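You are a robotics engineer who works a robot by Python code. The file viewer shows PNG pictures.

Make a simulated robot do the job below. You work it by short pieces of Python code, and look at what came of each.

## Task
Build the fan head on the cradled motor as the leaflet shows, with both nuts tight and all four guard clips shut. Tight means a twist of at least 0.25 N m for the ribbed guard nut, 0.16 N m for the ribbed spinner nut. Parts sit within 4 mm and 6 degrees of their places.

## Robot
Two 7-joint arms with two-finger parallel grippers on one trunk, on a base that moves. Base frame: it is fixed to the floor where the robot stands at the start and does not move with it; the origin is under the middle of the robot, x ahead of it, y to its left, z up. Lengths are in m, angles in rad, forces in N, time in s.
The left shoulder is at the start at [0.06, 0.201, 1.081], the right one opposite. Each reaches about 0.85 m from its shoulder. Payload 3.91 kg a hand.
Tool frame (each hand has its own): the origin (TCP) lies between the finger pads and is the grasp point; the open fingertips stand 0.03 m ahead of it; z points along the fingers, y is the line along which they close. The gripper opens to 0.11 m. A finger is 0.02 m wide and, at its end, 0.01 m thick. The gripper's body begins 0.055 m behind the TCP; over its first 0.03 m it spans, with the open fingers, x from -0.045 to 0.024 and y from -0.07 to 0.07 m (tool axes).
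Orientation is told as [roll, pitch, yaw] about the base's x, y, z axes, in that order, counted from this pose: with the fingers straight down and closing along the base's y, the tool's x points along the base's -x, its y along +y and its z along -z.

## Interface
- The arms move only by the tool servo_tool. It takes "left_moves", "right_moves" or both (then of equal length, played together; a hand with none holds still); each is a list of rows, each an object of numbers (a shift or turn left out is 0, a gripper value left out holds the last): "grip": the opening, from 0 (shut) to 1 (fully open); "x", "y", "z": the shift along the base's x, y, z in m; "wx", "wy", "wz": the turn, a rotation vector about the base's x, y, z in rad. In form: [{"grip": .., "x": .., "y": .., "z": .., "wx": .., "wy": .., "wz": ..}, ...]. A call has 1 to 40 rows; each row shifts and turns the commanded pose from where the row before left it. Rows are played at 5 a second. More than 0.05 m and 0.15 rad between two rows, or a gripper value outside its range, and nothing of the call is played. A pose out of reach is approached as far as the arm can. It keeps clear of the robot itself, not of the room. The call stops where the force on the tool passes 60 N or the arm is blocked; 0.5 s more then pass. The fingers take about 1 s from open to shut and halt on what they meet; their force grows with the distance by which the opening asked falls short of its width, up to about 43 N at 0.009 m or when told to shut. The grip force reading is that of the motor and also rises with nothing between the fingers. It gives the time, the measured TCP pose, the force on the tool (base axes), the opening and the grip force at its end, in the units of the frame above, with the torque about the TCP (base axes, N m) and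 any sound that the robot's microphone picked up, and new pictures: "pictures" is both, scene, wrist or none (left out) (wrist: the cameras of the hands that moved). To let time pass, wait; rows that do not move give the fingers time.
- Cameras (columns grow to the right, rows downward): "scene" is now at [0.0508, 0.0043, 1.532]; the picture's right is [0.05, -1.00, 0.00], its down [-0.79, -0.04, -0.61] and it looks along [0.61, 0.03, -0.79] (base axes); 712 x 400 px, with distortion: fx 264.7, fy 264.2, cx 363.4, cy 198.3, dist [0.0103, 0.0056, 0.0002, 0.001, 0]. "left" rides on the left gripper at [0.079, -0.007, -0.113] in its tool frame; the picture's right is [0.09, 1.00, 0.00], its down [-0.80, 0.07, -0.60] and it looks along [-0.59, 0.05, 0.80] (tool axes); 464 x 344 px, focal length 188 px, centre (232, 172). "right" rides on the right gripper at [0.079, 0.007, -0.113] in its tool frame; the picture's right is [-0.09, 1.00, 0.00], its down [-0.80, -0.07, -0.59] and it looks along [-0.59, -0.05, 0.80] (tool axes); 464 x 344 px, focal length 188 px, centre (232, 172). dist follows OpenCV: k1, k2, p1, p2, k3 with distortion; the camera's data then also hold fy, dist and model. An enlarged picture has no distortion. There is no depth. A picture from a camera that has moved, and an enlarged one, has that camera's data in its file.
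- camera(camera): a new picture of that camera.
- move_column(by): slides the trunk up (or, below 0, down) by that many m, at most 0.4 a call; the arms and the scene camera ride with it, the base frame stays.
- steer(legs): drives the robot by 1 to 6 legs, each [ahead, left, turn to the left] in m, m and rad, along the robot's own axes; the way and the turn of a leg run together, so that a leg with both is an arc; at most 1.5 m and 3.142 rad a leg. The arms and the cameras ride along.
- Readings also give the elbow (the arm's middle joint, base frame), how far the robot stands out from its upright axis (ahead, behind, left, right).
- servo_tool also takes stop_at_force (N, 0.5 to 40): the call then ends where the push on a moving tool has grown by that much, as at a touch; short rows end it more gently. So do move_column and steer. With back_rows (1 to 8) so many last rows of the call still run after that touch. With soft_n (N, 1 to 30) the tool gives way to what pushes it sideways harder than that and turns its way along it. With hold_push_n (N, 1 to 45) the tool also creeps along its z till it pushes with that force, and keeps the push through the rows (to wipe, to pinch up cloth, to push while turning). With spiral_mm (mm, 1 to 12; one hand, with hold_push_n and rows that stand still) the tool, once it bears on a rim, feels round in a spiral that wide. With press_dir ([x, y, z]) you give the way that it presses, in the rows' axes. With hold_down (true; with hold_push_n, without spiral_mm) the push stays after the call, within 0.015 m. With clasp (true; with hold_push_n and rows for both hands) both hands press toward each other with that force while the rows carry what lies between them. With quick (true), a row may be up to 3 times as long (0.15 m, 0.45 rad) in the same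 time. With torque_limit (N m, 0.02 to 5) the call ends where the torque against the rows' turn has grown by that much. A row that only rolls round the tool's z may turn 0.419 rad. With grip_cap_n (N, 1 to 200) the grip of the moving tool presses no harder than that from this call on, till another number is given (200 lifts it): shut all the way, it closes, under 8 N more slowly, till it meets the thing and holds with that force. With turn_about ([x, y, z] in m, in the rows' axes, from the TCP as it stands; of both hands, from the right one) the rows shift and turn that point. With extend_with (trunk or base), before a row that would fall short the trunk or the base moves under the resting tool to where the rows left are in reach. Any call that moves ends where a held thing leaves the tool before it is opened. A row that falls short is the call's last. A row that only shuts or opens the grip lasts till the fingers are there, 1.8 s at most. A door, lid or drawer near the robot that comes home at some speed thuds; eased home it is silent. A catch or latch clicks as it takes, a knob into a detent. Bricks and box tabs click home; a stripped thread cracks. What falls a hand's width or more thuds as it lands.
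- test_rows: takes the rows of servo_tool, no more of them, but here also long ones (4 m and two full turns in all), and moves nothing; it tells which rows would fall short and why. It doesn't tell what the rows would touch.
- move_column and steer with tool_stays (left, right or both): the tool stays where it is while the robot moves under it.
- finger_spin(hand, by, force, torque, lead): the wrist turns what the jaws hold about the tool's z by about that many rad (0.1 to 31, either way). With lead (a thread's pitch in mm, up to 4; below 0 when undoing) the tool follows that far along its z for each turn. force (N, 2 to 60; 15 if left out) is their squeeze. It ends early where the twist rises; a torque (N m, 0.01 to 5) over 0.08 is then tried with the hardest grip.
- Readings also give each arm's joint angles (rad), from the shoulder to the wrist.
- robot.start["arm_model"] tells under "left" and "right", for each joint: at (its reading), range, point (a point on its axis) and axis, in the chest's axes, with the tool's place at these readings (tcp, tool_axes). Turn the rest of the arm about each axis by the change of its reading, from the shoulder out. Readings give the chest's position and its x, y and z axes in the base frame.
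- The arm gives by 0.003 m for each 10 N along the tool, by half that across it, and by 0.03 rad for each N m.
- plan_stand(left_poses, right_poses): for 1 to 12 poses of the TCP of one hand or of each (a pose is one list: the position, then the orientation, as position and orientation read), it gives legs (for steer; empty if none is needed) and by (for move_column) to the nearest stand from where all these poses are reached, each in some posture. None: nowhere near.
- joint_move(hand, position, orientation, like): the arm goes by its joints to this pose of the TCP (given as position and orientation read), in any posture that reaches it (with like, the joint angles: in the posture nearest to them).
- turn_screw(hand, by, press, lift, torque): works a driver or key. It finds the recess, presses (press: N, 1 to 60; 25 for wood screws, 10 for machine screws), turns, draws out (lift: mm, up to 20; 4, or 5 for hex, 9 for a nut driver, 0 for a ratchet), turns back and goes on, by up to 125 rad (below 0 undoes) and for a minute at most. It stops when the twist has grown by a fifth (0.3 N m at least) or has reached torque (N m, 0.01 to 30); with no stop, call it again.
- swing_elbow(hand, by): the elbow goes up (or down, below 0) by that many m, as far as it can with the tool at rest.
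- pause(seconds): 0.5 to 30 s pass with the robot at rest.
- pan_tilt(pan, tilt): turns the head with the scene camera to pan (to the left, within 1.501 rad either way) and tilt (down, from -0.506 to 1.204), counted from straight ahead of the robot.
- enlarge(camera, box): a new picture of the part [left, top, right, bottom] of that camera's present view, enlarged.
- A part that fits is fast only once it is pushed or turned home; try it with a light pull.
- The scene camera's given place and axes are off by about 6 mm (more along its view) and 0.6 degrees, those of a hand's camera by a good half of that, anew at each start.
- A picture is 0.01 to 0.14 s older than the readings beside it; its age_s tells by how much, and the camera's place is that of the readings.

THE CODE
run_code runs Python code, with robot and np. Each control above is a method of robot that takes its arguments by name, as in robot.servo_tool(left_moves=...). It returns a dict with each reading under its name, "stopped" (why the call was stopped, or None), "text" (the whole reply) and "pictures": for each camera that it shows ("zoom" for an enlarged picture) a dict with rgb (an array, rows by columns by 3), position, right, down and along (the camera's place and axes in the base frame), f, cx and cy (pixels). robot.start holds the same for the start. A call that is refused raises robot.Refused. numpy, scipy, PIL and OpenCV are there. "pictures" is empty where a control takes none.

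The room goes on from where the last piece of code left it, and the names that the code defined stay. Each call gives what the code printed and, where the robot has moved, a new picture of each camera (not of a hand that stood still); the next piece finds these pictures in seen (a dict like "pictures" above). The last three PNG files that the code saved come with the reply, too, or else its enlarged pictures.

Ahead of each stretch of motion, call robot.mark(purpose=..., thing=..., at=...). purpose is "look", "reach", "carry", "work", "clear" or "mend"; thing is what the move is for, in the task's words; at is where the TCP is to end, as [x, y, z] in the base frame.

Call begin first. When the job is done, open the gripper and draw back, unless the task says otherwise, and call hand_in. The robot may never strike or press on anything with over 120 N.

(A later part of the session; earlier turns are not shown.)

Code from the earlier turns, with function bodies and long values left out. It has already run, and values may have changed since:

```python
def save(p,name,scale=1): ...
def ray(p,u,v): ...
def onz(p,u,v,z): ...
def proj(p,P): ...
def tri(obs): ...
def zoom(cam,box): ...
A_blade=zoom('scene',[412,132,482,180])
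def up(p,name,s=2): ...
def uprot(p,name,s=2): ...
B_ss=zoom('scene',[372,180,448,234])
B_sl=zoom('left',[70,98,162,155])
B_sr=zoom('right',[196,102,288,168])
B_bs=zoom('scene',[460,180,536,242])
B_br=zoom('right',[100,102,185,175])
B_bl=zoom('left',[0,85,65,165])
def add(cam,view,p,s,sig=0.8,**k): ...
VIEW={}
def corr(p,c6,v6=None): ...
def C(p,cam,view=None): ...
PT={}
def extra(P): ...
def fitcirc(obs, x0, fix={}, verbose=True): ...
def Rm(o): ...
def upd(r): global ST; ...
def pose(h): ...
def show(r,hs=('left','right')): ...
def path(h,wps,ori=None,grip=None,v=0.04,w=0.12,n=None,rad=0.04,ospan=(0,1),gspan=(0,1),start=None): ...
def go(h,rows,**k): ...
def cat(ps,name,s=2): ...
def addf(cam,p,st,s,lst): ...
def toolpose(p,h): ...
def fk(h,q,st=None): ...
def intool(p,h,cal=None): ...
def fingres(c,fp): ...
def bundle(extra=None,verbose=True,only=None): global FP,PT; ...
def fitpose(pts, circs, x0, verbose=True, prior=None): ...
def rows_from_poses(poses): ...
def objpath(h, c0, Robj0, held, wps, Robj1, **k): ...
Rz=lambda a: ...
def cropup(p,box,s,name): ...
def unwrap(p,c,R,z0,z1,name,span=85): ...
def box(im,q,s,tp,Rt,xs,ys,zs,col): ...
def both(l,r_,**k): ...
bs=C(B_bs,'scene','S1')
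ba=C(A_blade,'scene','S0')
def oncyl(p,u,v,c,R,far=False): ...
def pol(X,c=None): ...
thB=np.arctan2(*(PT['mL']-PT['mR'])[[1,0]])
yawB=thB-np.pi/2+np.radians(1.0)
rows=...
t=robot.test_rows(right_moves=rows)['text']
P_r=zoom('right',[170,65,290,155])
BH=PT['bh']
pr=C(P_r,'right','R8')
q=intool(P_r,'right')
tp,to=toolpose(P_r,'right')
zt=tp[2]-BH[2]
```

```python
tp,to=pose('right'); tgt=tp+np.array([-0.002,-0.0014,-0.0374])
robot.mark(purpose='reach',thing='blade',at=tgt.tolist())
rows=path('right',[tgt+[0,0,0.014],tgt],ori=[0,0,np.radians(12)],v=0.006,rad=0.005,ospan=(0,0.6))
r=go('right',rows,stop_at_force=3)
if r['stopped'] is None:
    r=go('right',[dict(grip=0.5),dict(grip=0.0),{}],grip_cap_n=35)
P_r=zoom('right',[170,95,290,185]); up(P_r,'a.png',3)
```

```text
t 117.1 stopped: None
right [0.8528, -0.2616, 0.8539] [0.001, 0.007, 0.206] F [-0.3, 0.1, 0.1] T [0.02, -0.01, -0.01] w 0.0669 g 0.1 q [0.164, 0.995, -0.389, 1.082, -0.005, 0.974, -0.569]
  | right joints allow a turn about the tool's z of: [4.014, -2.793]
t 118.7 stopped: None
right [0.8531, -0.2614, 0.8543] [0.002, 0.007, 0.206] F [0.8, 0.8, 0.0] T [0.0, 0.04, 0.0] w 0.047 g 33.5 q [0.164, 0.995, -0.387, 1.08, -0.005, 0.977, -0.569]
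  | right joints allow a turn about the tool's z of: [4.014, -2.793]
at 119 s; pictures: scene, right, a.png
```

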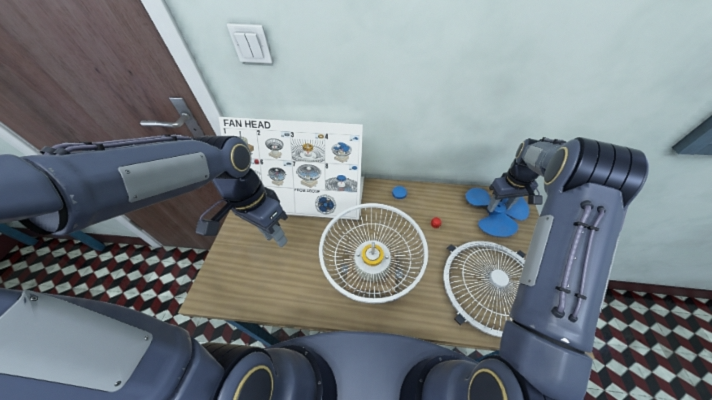

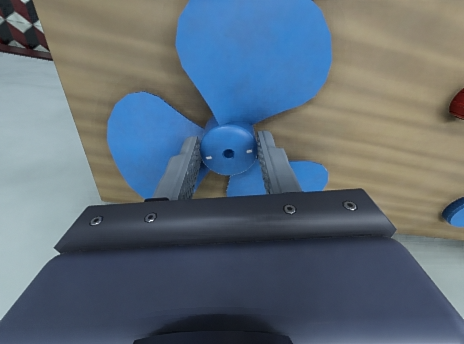

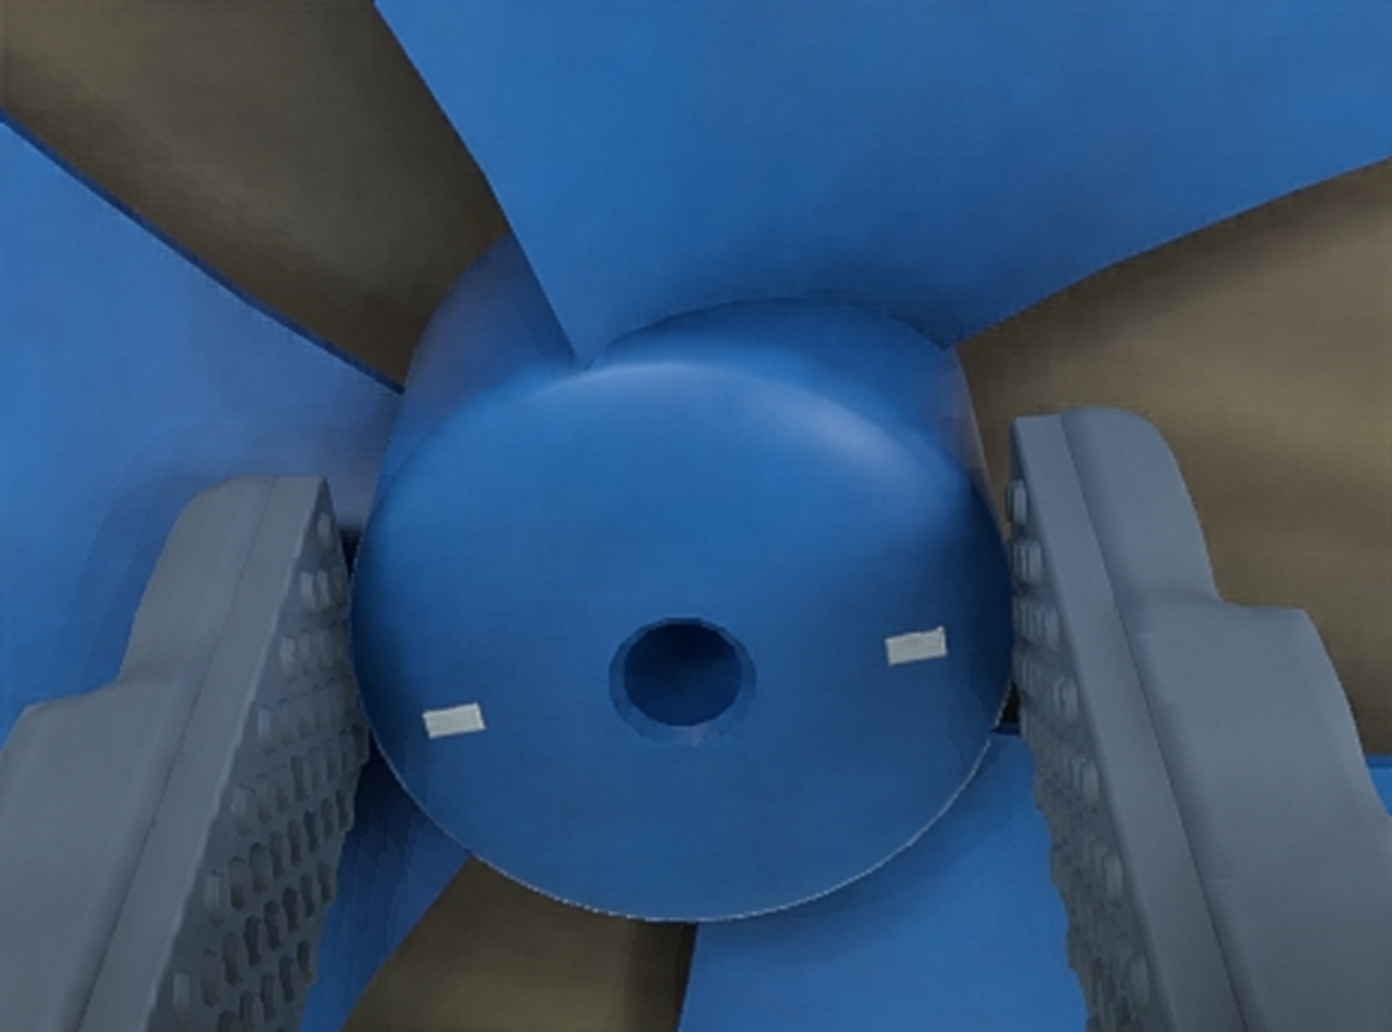

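```python
q=intool(P_r,'right'); tp,to=pose('right')
a=ray(q,916/3,646/3); b=ray(q,454/3,720/3)
sep=np.linalg.norm(PT['mL']-PT['mR']); zs=np.linspace(0.01,0.03,201)
zt=zs[np.argmin([abs(np.linalg.norm(onz(q,916/3,646/3,z)-onz(q,454/3,720/3,z))-sep) for z in zs])]; print('z from marks',zt,'from readings',tp[2]-BH[2])
zt=(zt+tp[2]-BH[2])/2
mL,mR,hc=onz(q,916/3,646/3,zt),onz(q,454/3,720/3,zt),onz(q,683/3,680/3,zt); print(mL,mR,hc)
dB=np.arctan2(*(Rm([0,0,0])@(mL-mR))[[1,0]]); print('marks at yaw 0',np.degrees(dB))
M=(PT['shaft'][:2]+PT['boss'][:2]+PT['pinL'][:2]+PT['pinR'][:2])/4; thC=np.arctan2(*(PT['cpL']-PT['cpR'])[[1,0]]); print(M,np.degrees(thC))
yawT=np.radians(87.3)-dB; B_in=hc.copy()
tgt=np.r_[M,1.011]-Rm([0,0,yawT])@B_in; print(tgt,yawT)
robot.mark(purpose='carry',thing='blade',at=tgt.tolist())
rows=path('right',[[tp[0]-0.005,tp[1]+0.005,0.95],[0.76,-0.12,1.05],[tgt[0]+0.012,tgt[1]-0.022,1.05],tgt],ori=[0,0,yawT],v=0.035,rad=0.05,ospan=(0.15,0.85))
t=robot.test_rows(right_moves=rows)['text']; print(len(rows),t)
if 'every row' in t: r=go('right',rows+[{}])
```

```text
z from marks 0.019200000000000002 from readings 0.0177399031590586
[-0.0011  0.0165  0.0185] [-0.0042 -0.0162  0.0185] [-0.0024  0.0002  0.0185]
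marks at yaw 0 95.47439541384085
[0.6282 0.1387] 87.19411169247743
[0.6259 0.1389 1.0295] -0.14267011433144727
20 every row is in reach
t 123.7 stopped: None
right [0.6257, 0.1401, 1.0296] [-0.002, -0.001, -0.141] F [-0.2, 0.5, -0.5] T [0.02, 0.02, -0.02] w 0.047 g 33.5 q [-0.991, 0.522, -0.387, 1.868, -0.11, 0.998, 0.841]
  | right joints allow a turn about the tool's z of: [3.142, -4.712]
at 124 s; pictures: scene, right
```

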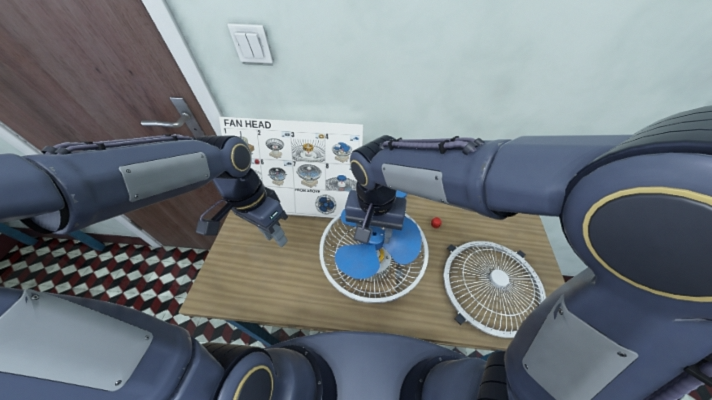

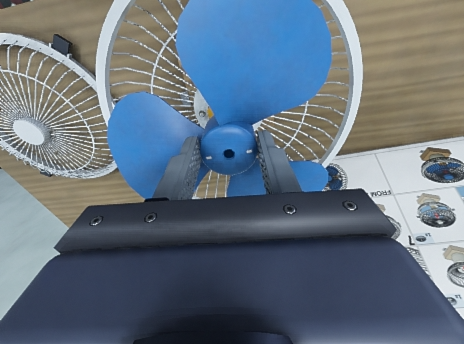

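```python
Q_s=zoom('scene',[335,215,411,281]); up(Q_s,'a.png',2)
Q_l=zoom('left',[60,130,160,205]); up(Q_l,'b.png',3)
Q_r=zoom('right',[170,95,290,185]); up(Q_r,'c.png',3)
Q_r2=zoom('right',[90,0,370,208])
```

```text
at 124 s; pictures: a.png, b.png, c.png
```

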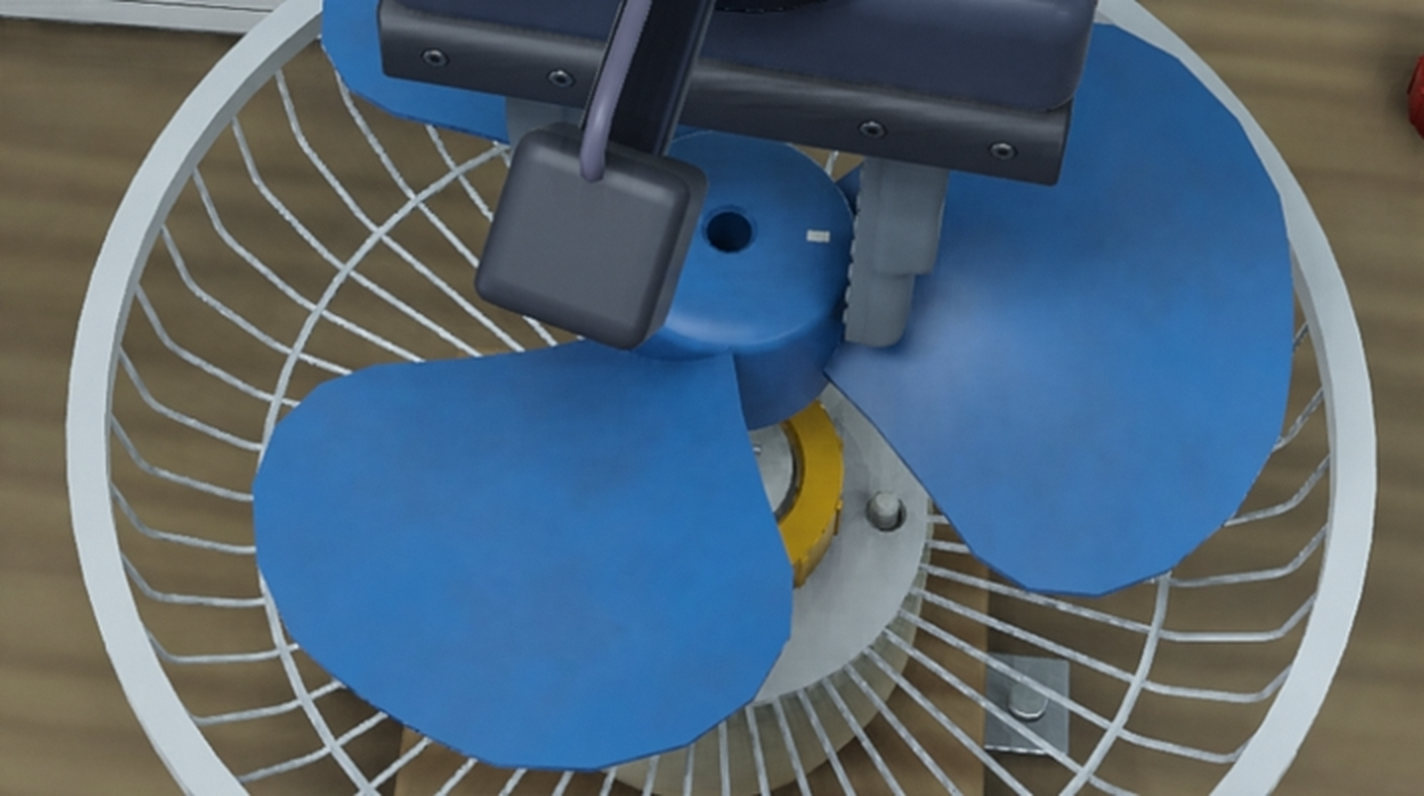

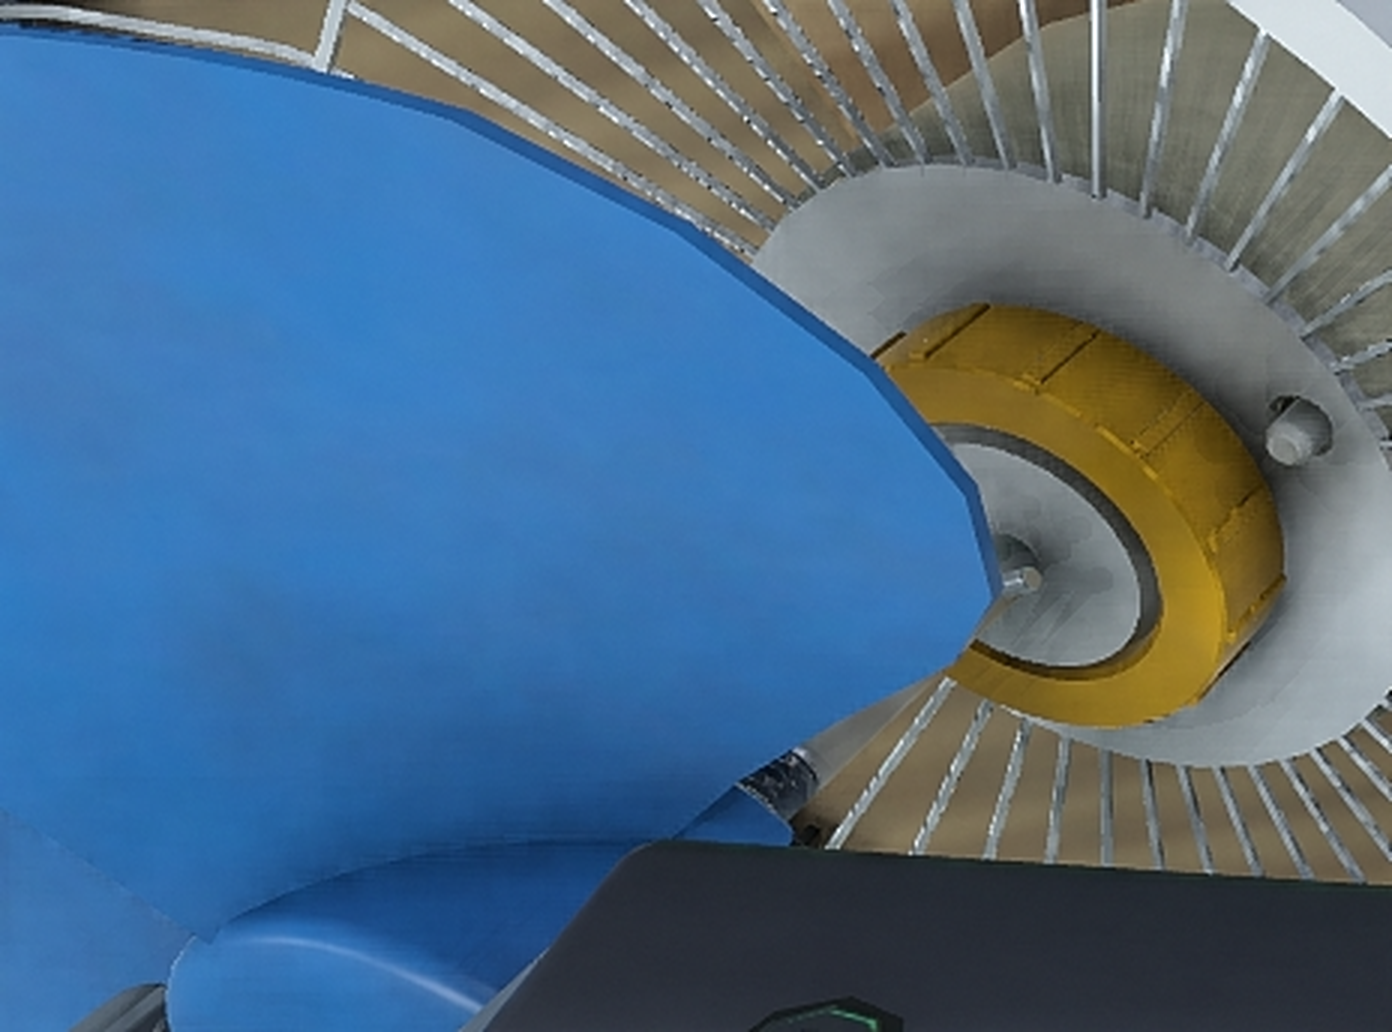

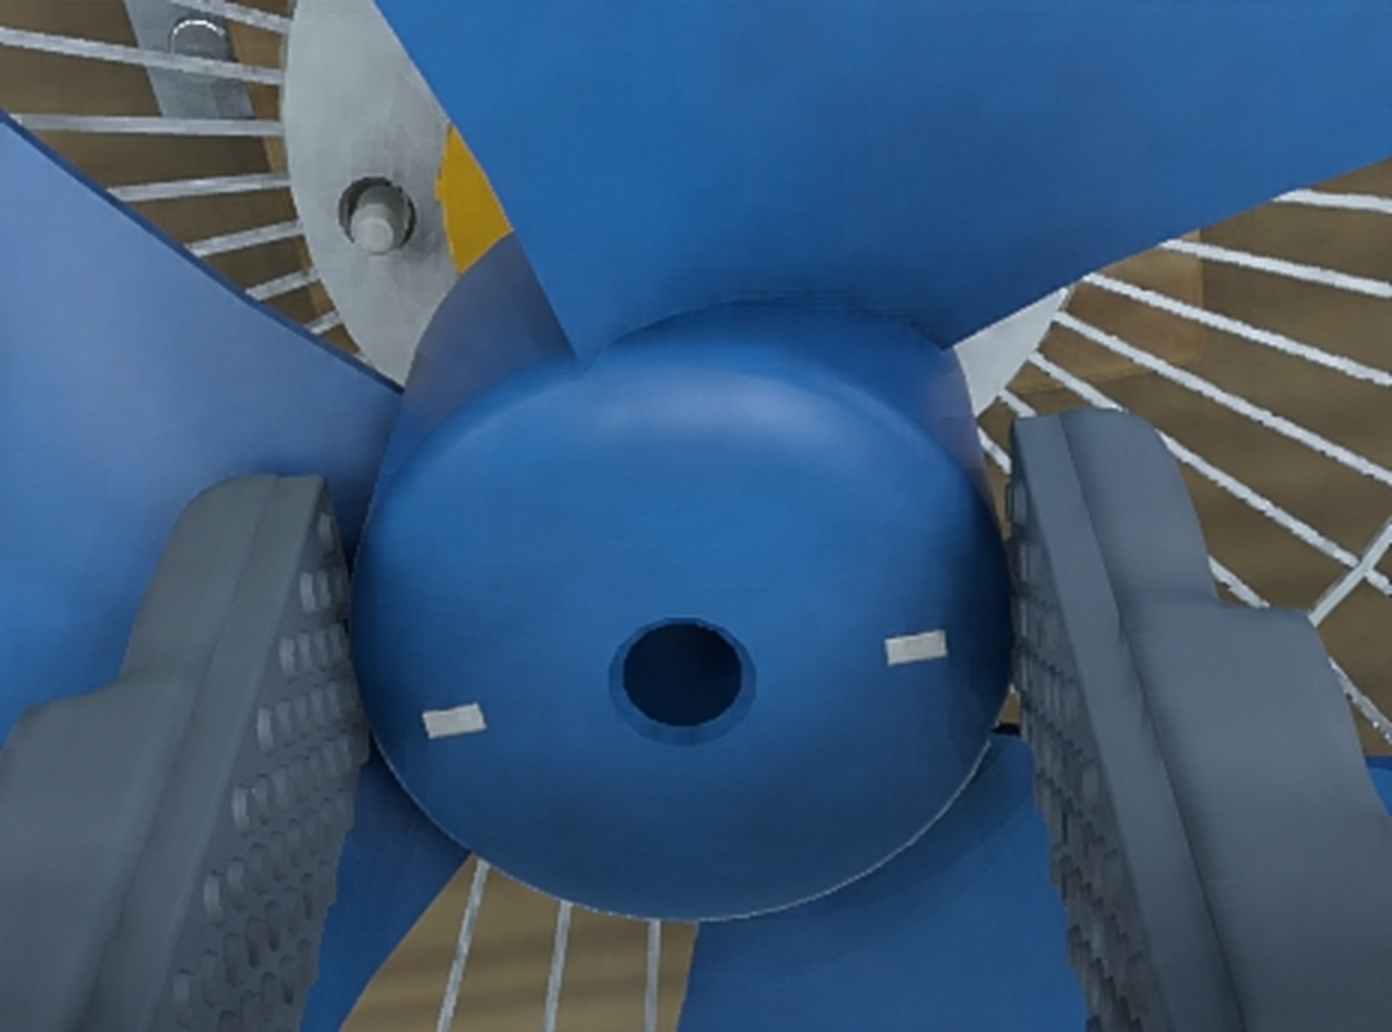

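```python
add('scene','S9',Q_s,2,pinR=(886,502),bRf=(1070,659),bRn=(1070,752),b9=(730,229),m9R=(819,236),t9=(731,353))
add('right','R9',Q_r,3,1.0,pinR=(376,237),b9=(683,681),m9R=(454,720),t9=(585,372))
add('left','L9',Q_l,3,1.0,pinL=(1287,448),cpL=(1031,579),t9=(208,942))
bundle(extra,only=['shaft','b9','m9R','t9','pinR'])
M=(PT['shaft'][:2]+PT['boss'][:2]+PT['pinL'][:2]+PT['pinR'][:2])/4
print('offset',PT['b9'][:2]-M, VIEW['R9'],toolpose(Q_r,'right'))
qr=C(Q_r,'right','R9'); a,b=onz(qr,916/3,647/3,PT['b9'][2]),onz(qr,454/3,720/3,PT['b9'][2]); print(np.degrees(np.arctan2(*(a-b)[[1,0]])))
fitcirc([(qr,3,[(623,675),(742,675),(683,727)])],[0.628,0.139,1.01,0.0043],{2:PT['b9'][2]-0.001})
```

```text
cost 48.600827656081044 n 252 FP [-0.0002  0.0012 -0.0003]
[('S0', 'scrL', array([ 1.3, -3.1])), ('S0', 'bRn', array([ 1.1, -1.1])), ('L0', 'bLf', array([-1.5, -1.2])), ('S9', 't9', array([-0.1, -2.1]))]
scene [-0.0012 -0.001   0.0081  0.0013 -0.0043  0.0003] [0.0009 0.0011 0.0012 0.0015 0.0014 0.0012]
left [-0.0006 -0.0001 -0.001   0.0021 -0.0043  0.0018] [0.0004 0.0006 0.001  0.0016 0.0015 0.0012]
right [ 0.0028  0.0007  0.0035 -0.0058  0.001  -0.    ] [0.0003 0.0006 0.001  0.0015 0.0014 0.0012]
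b9 [0.6286 0.1381 1.0091] [0.0019 0.0005 0.0034]
m9R [0.6274 0.1217 1.0102] [0.0012 0.0005 0.0022]
pinR [0.6266 0.1017 0.9033] [0.0004 0.0003 0.001 ]
shaft [0.6283 0.1387 0.9691] [0.0004 0.0003 0.001 ]
t9 [0.6045 0.1373 1.0084] [0.0005 0.0004 0.0011]
offset [ 0.0004 -0.0006] [ 0.0001 -0.0002 -0.0004  0.0004  0.0002  0.0001] (array([0.6253, 0.1384, 1.0291]), array([-0.0027,  0.0014, -0.1396]))
87.41052282112078
[0.6287 0.138  1.0081 0.0042] rms mm 0.0
at 124 s; pictures: none, as the robot has not moved
```

```python
tp,to=pose('right')
robot.mark(purpose='carry',thing='blade',at=[0.626,0.139,0.973])
rows=[dict(x=0.0003,y=0.0004,z=-0.002,wx=0.001)]+[dict(z=-0.002)]*5+[dict(z=-0.0035)]+[dict(z=-0.005)]*6+[dict(z=-0.003)]+[dict(z=-0.0015)]*8
r=go('right',rows,stop_at_force=5)
Q_s=zoom('scene',[335,215,411,281]); up(Q_s,'a.png',2)
Q_l=zoom('left',[75,130,175,205]); up(Q_l,'b.png',3)
Q_r=zoom('right',[170,95,290,185]); up(Q_r,'c.png',2)
```

```text
t 128.9 stopped: stopped in row 22 (right hand): the force on the tool changed by as much as was asked; the commanded pose now lies on the row's line, as far along as the tool got
right [0.6249, 0.1403, 0.9721] [0.0, 0.004, -0.14] F [-0.1, 1.2, -1.3] T [0.06, 0.0, 0.0] w 0.047 g 33.0 q [-0.935, 0.632, -0.368, 1.937, -0.093, 0.812, 0.82]
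  | right joints allow a turn about the tool's z of: [3.142, -4.712]
  | stopped in row 22 (right hand): the force on the tool changed by as much as was asked; the commanded pose now lies on the row's line, as far along as the tool got
at 129 s; pictures: scene, right, a.png, b.png, c.png
```

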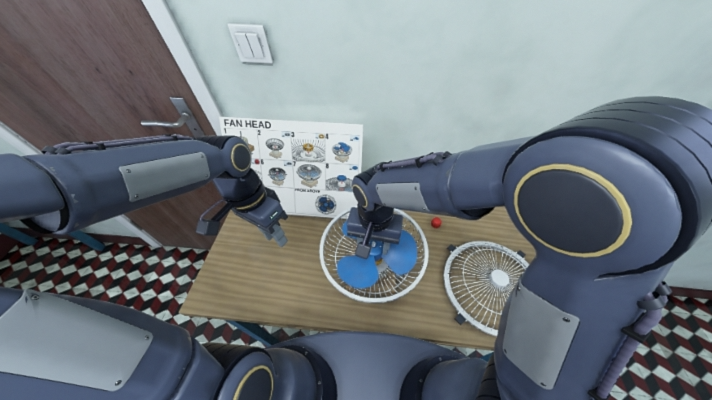

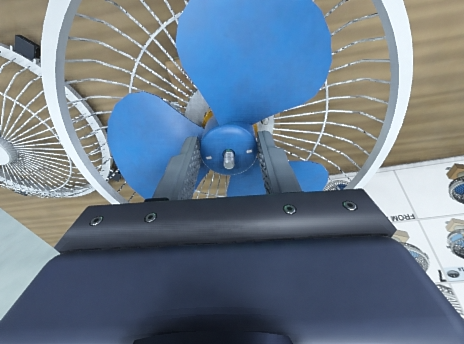

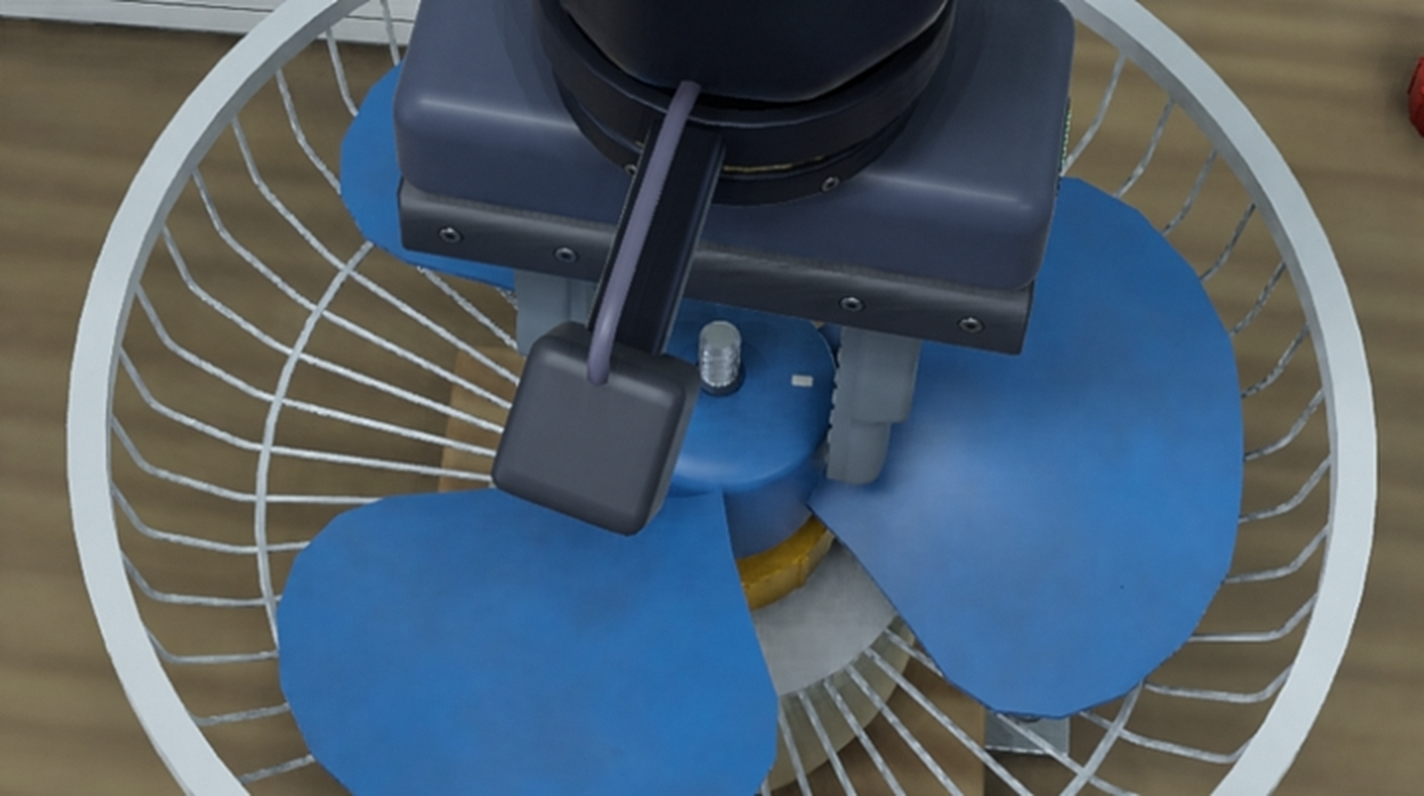

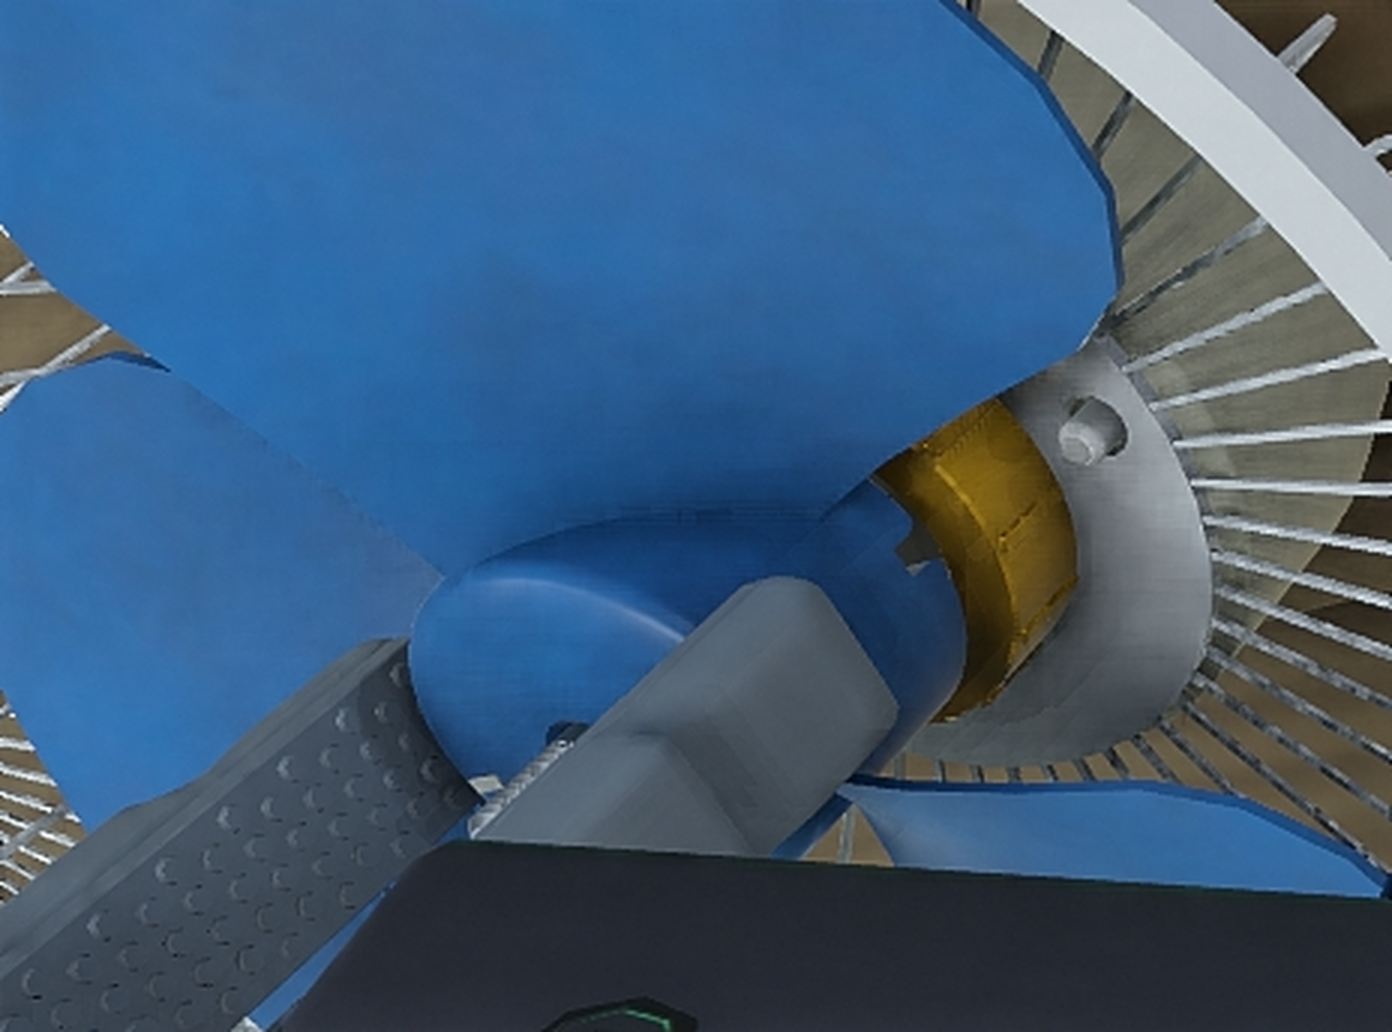

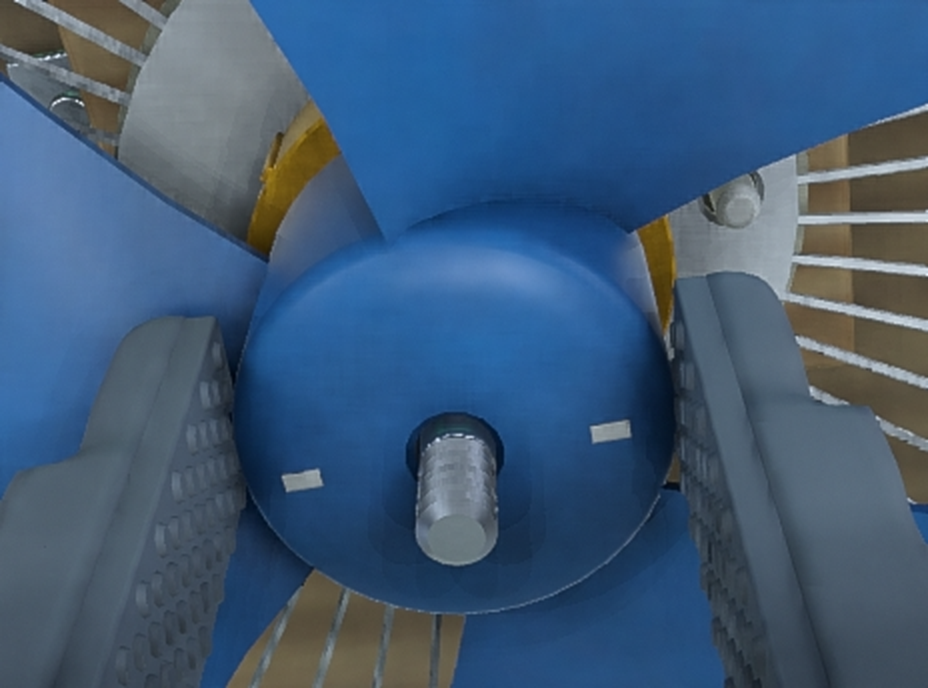

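```python
ql=C(Q_l,'left','L9'); print('pin check',proj(ql,PT['pinL'])*3)
Mc=np.r_[M,0.0]
for u,v in [(911,515),(944,560),(966,630),(893,548)]: print(pol(oncyl(ql,u/3,v/3,Mc,0.0236),Mc))
print('root tip',tri([(ql,445/3,581/3),(C(Q_s,'scene','S9'),723/2,490/2),(C(Q_r,'right'),390/2,247/2)]))
tp,to=pose('right'); RD=PT['red']; print(RD)
robot.mark(purpose='clear',thing='blade',at=[tp[0],tp[1],1.03])
r=go('right',[dict(grip=0.56),{}]+path('right',[[tp[0],tp[1],0.985]],v=0.01))
robot.mark(purpose='reach',thing='spinner nut',at=[RD[0],RD[1],0.875])
tp,to=pose('right')
rows=path('right',[[tp[0],tp[1],1.035],[RD[0],RD[1],1.02],[RD[0],RD[1],0.875]],ori=[0,0,1.0],grip=0.45,v=0.04,rad=0.05,ospan=(0.08,0.85),gspan=(0.2,0.8))
t=robot.test_rows(right_moves=rows)['text']; print(len(rows),t)
if 'every row' in t: r=go('right',rows+[{}])
U_r=zoom('right',[180,90,280,165]); up(U_r,'a.png',3)
U_s=zoom('scene',[335,215,411,281]); up(U_s,'b.png',2)
```

```text
pin check [[1077.7615  449.4117]]
R 0.0236 ang 95.5 dz 0.9178
R 0.0236 ang 79.2 dz 0.9178
R 0.0236 ang 54.2 dz 0.9181
R 0.0236 ang 92.4 dz 0.9230
root tip (array([0.6046, 0.1373, 0.9513]), [0.0004, 0.0003, 0.0007])
[ 0.7964 -0.0601  0.8242]
t 130.3 stopped: None
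right [0.6266, 0.1392, 0.986] [-0.003, -0.002, -0.141] F [0.2, 0.1, -0.2] T [-0.01, -0.01, 0.0] w 0.0615 g 0.1 q [-0.953, 0.604, -0.375, 1.923, -0.101, 0.855, 0.831]
  | right joints allow a turn about the tool's z of: [3.142, -4.712]
16 every row is in reach
t 134.4 stopped: None
right [0.7947, -0.0597, 0.8733] [0.0, 0.0, 1.004] F [0.5, -0.2, 0.3] T [0.03, 0.01, -0.01] w 0.0499 g 0.0 q [-0.138, 0.845, -0.197, 1.56, -0.293, 0.77, -0.787]
  | right joints allow a turn about the tool's z of: [4.712, -2.618]
at 134 s; pictures: scene, right, a.png, b.png
```

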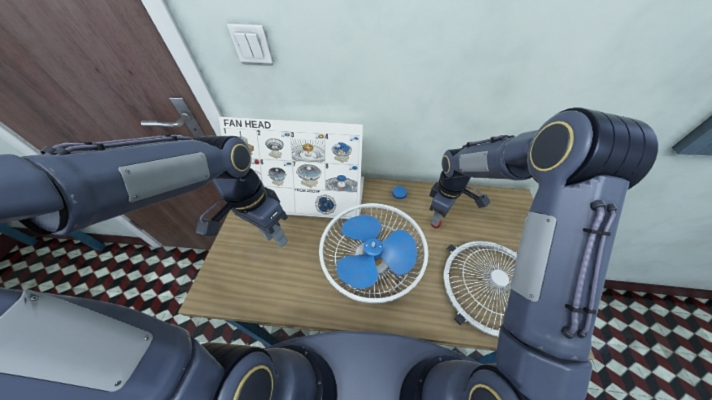

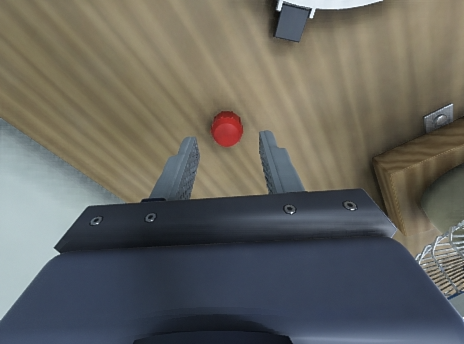

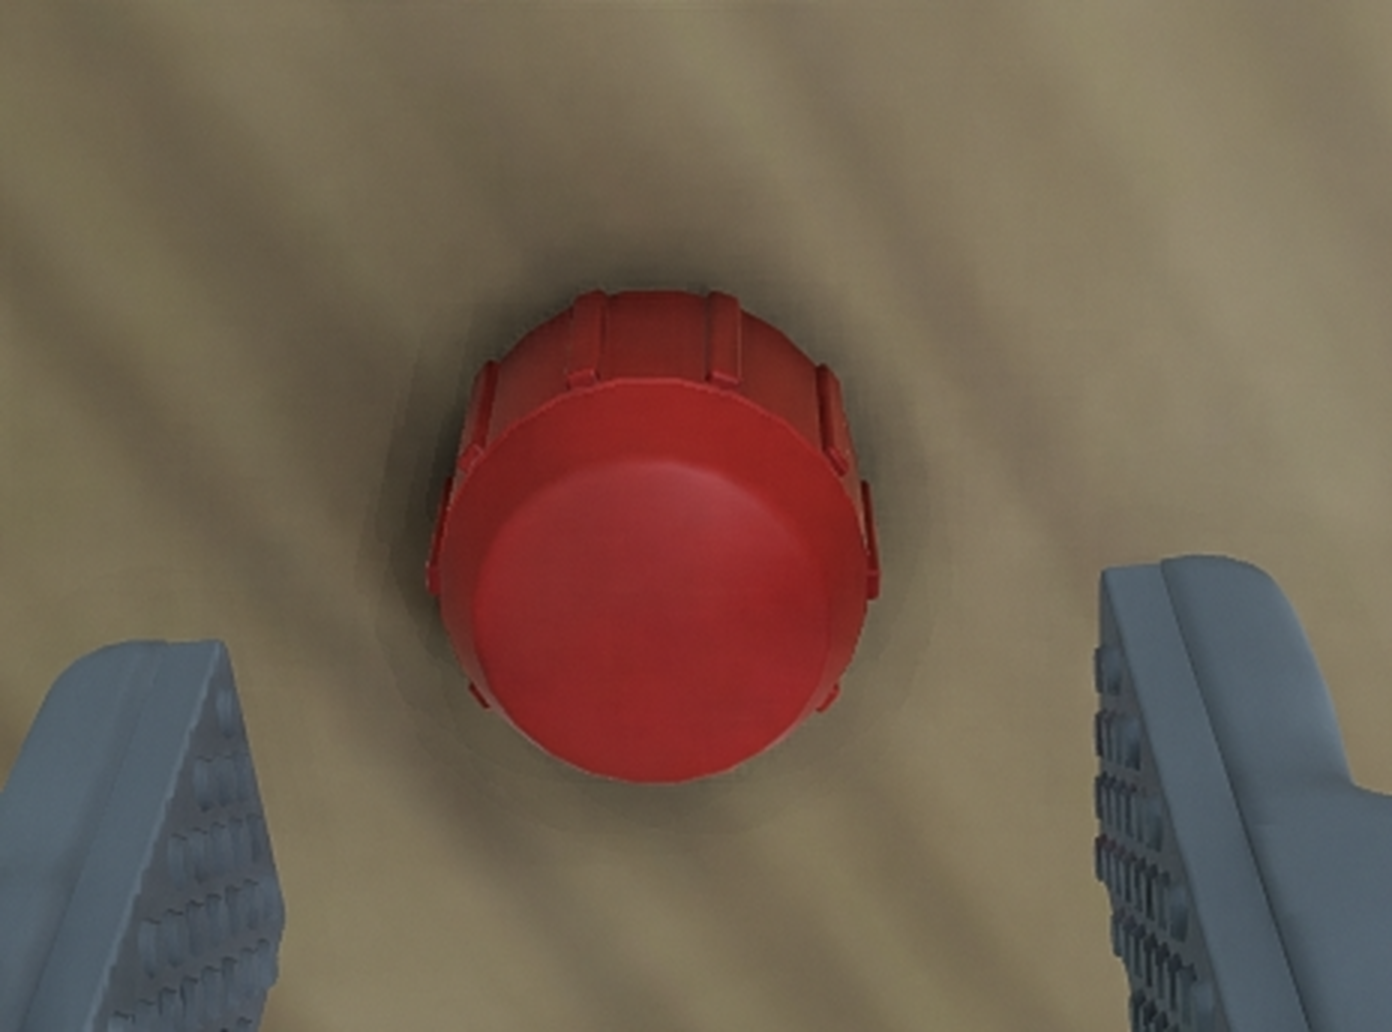

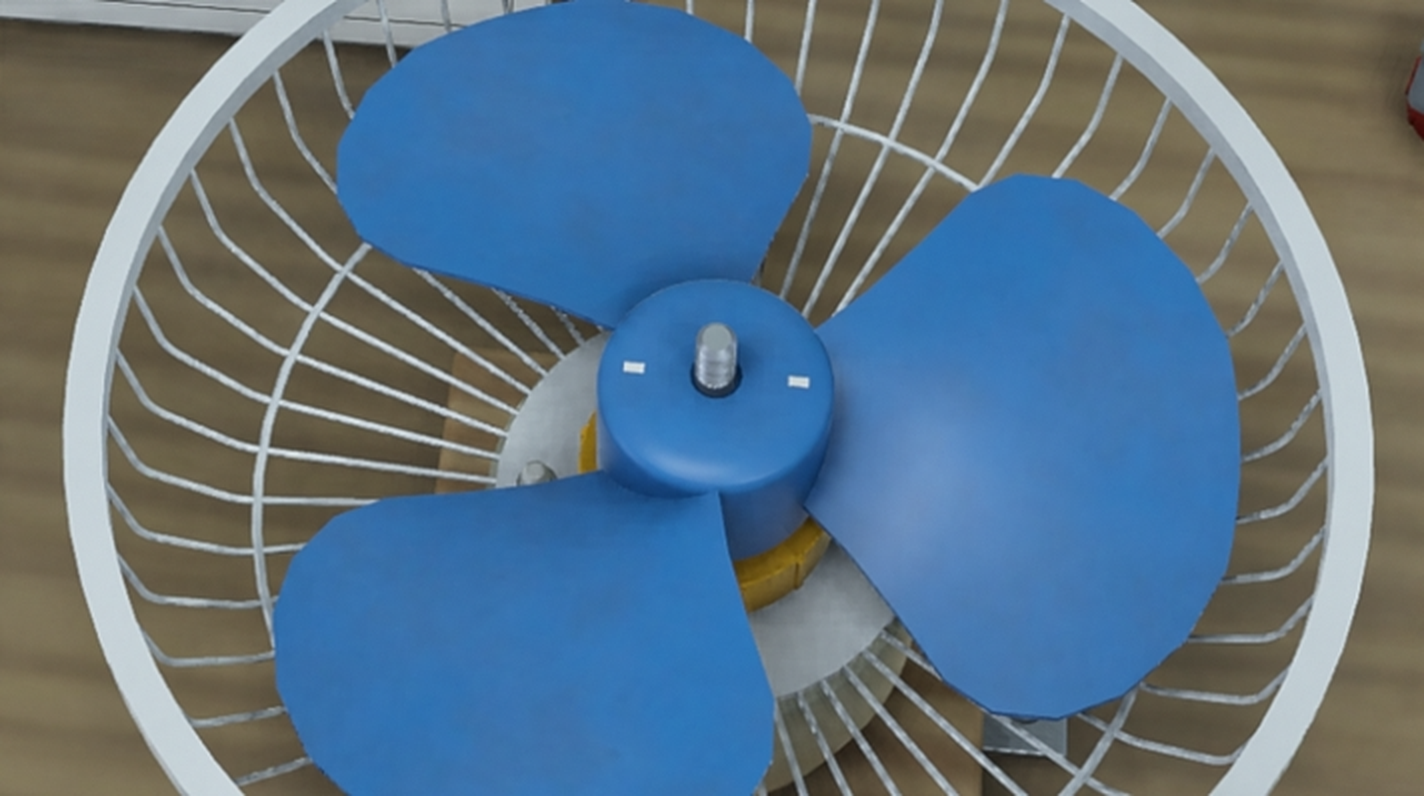

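```python
ur=C(U_r,'right'); tp,to=toolpose(U_r,'right'); print(tp,to)
sh=[(441,580),(655,379),(867,580),(520,420),(790,422),(460,660),(845,665)]
ss=C(B_ss,'scene','S1');sl=C(B_sl,'left','L1');sr=C(B_sr,'right','R1')
y=fitcirc([(ur,3,sh),(ss,2,[(1105,668),(1030,605),(1173,620)]),(sr,3,[(190,184),(107,265),(275,268)]),(sl,3,[(278,340),(150,224)])],[0.7964,-0.06,0.818,0.015])
yb=fitcirc([(ur,3,[(655,290),(540,325),(780,325)])],[0.7964,-0.06,0.802,0.015],{0:y[0],1:y[1],3:y[3]})
q=intool(U_r,'right'); yt=fitcirc([(q,3,sh)],[0,0,0.055,0.015],{2:tp[2]-y[2]})
CL_r=zoom('right',[255,0,335,58]); up(CL_r,'a.png',3)
CL_s=zoom('scene',[430,232,490,272]); up(CL_s,'b.png',2)
```

```text
[ 0.7945 -0.0593  0.875 ] [ 0.0005 -0.0004  1.0041]
[ 0.7962 -0.06    0.8189  0.0149] rms mm 0.45
[ 0.7962 -0.06    0.8034  0.0149] rms mm 0.14
[-0.0009 -0.002   0.0561  0.0148] rms mm 0.09
at 134 s; pictures: a.png, b.png
```

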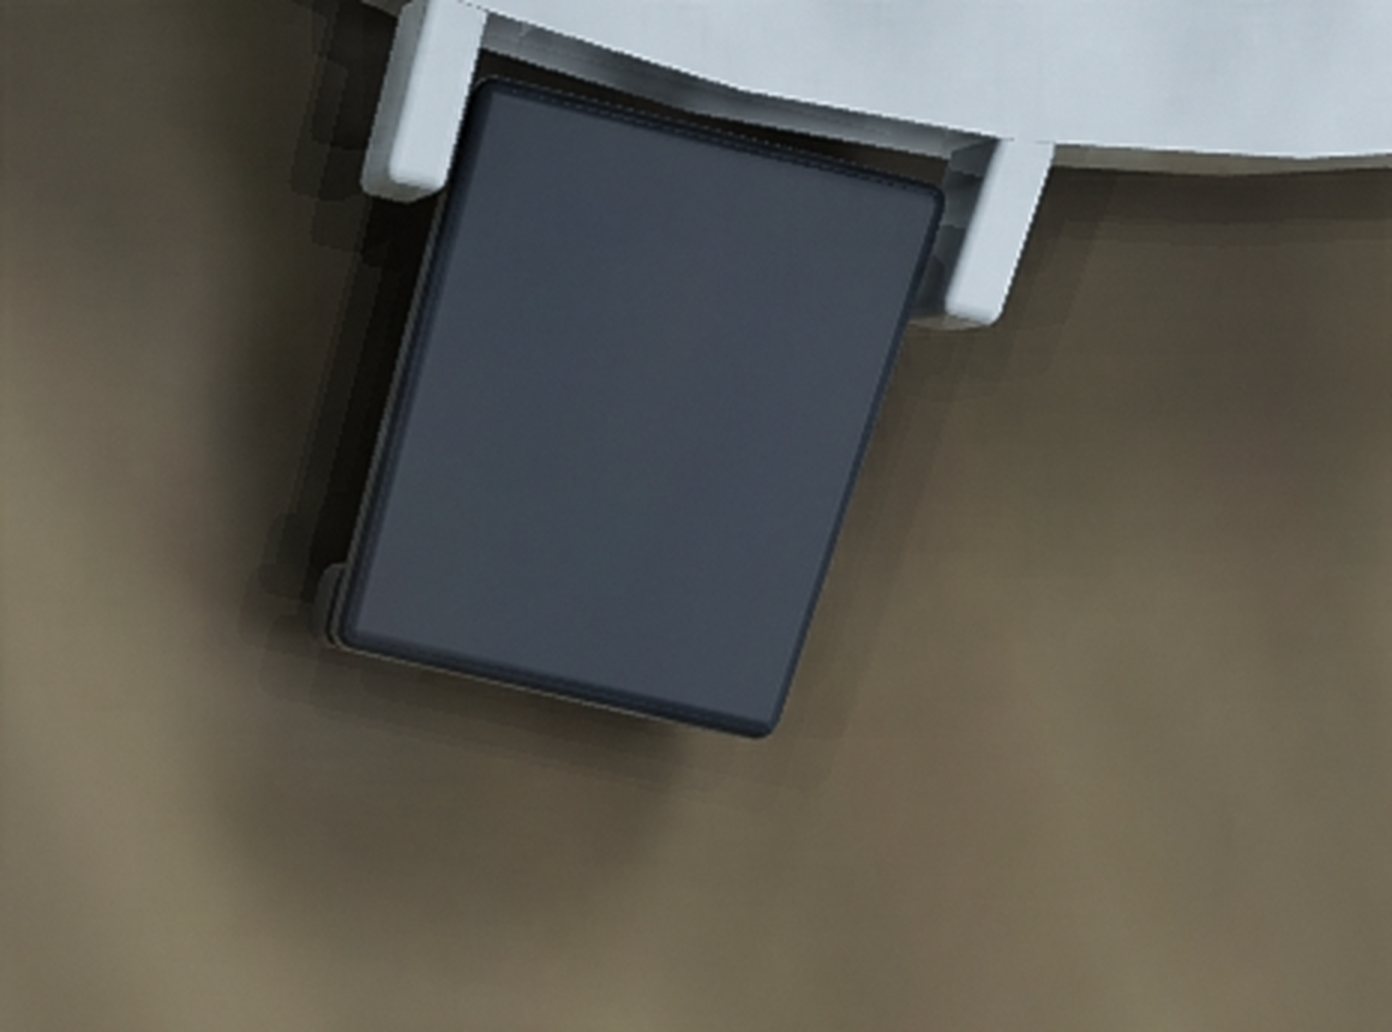

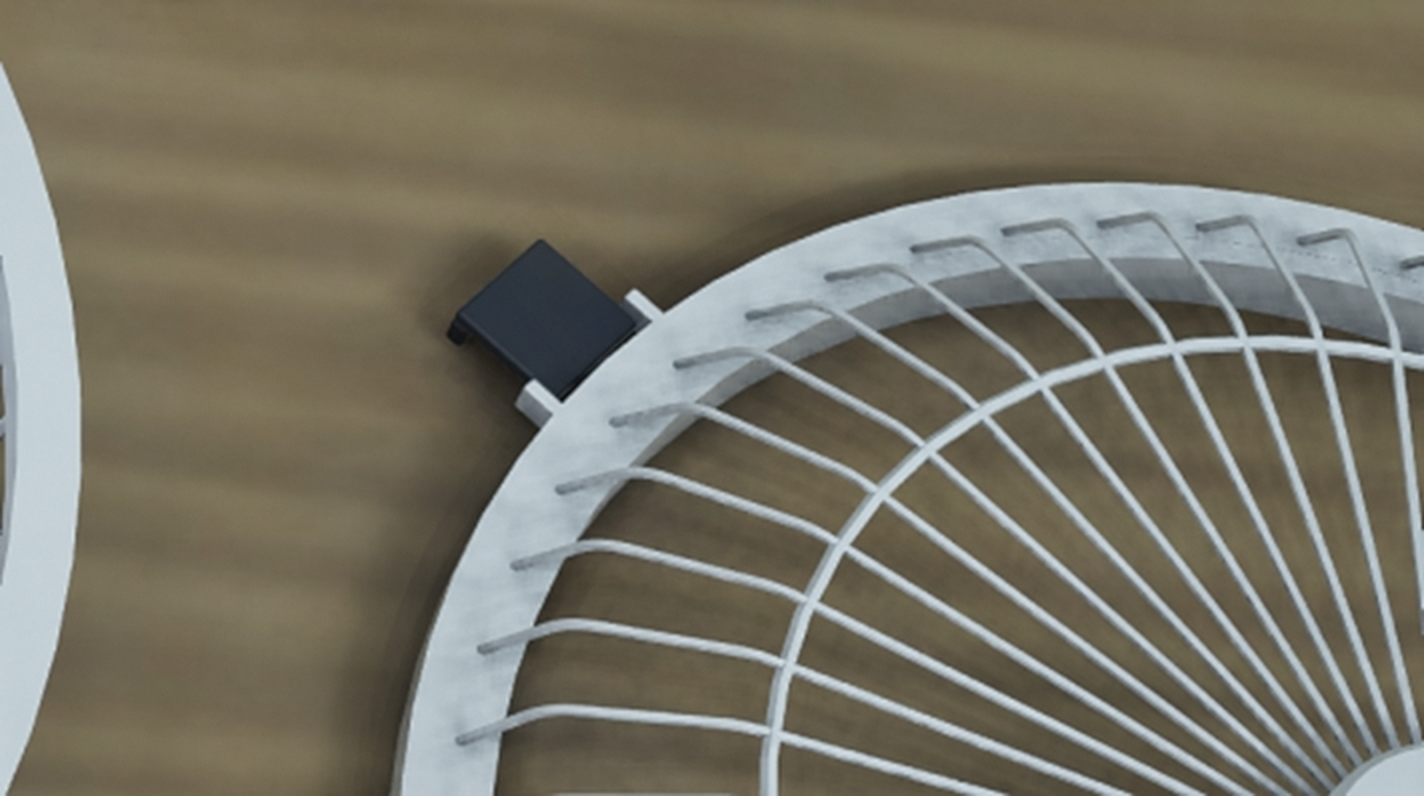

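```python
tp,to=pose('right'); tgt=tp+np.array([0.002,-0.0003,-0.0372])
robot.mark(purpose='reach',thing='spinner nut',at=tgt.tolist())
r=go('right',path('right',[tgt],v=0.012,grip=0.38)+[{}])
U_r=zoom('right',[185,105,275,172]); up(U_r,'a.png',2)
def redmask(p):
    im=p['rgb'].astype(float); return ((im[...,0]>1.6*im[...,1])&(im[...,0]>35))
CL_r2=zoom('right',[270,0,360,60])
```

```text
t 136.1 stopped: None
right [0.798, -0.0606, 0.8366] [0.003, 0.003, 1.004] F [0.0, -0.4, 0.1] T [0.03, -0.03, 0.01] w 0.0427 g 0.1 q [-0.11, 0.929, -0.197, 1.539, -0.298, 0.705, -0.784]
  | right joints allow a turn about the tool's z of: [4.712, -2.618]
at 136 s; pictures: scene, right, a.png
```

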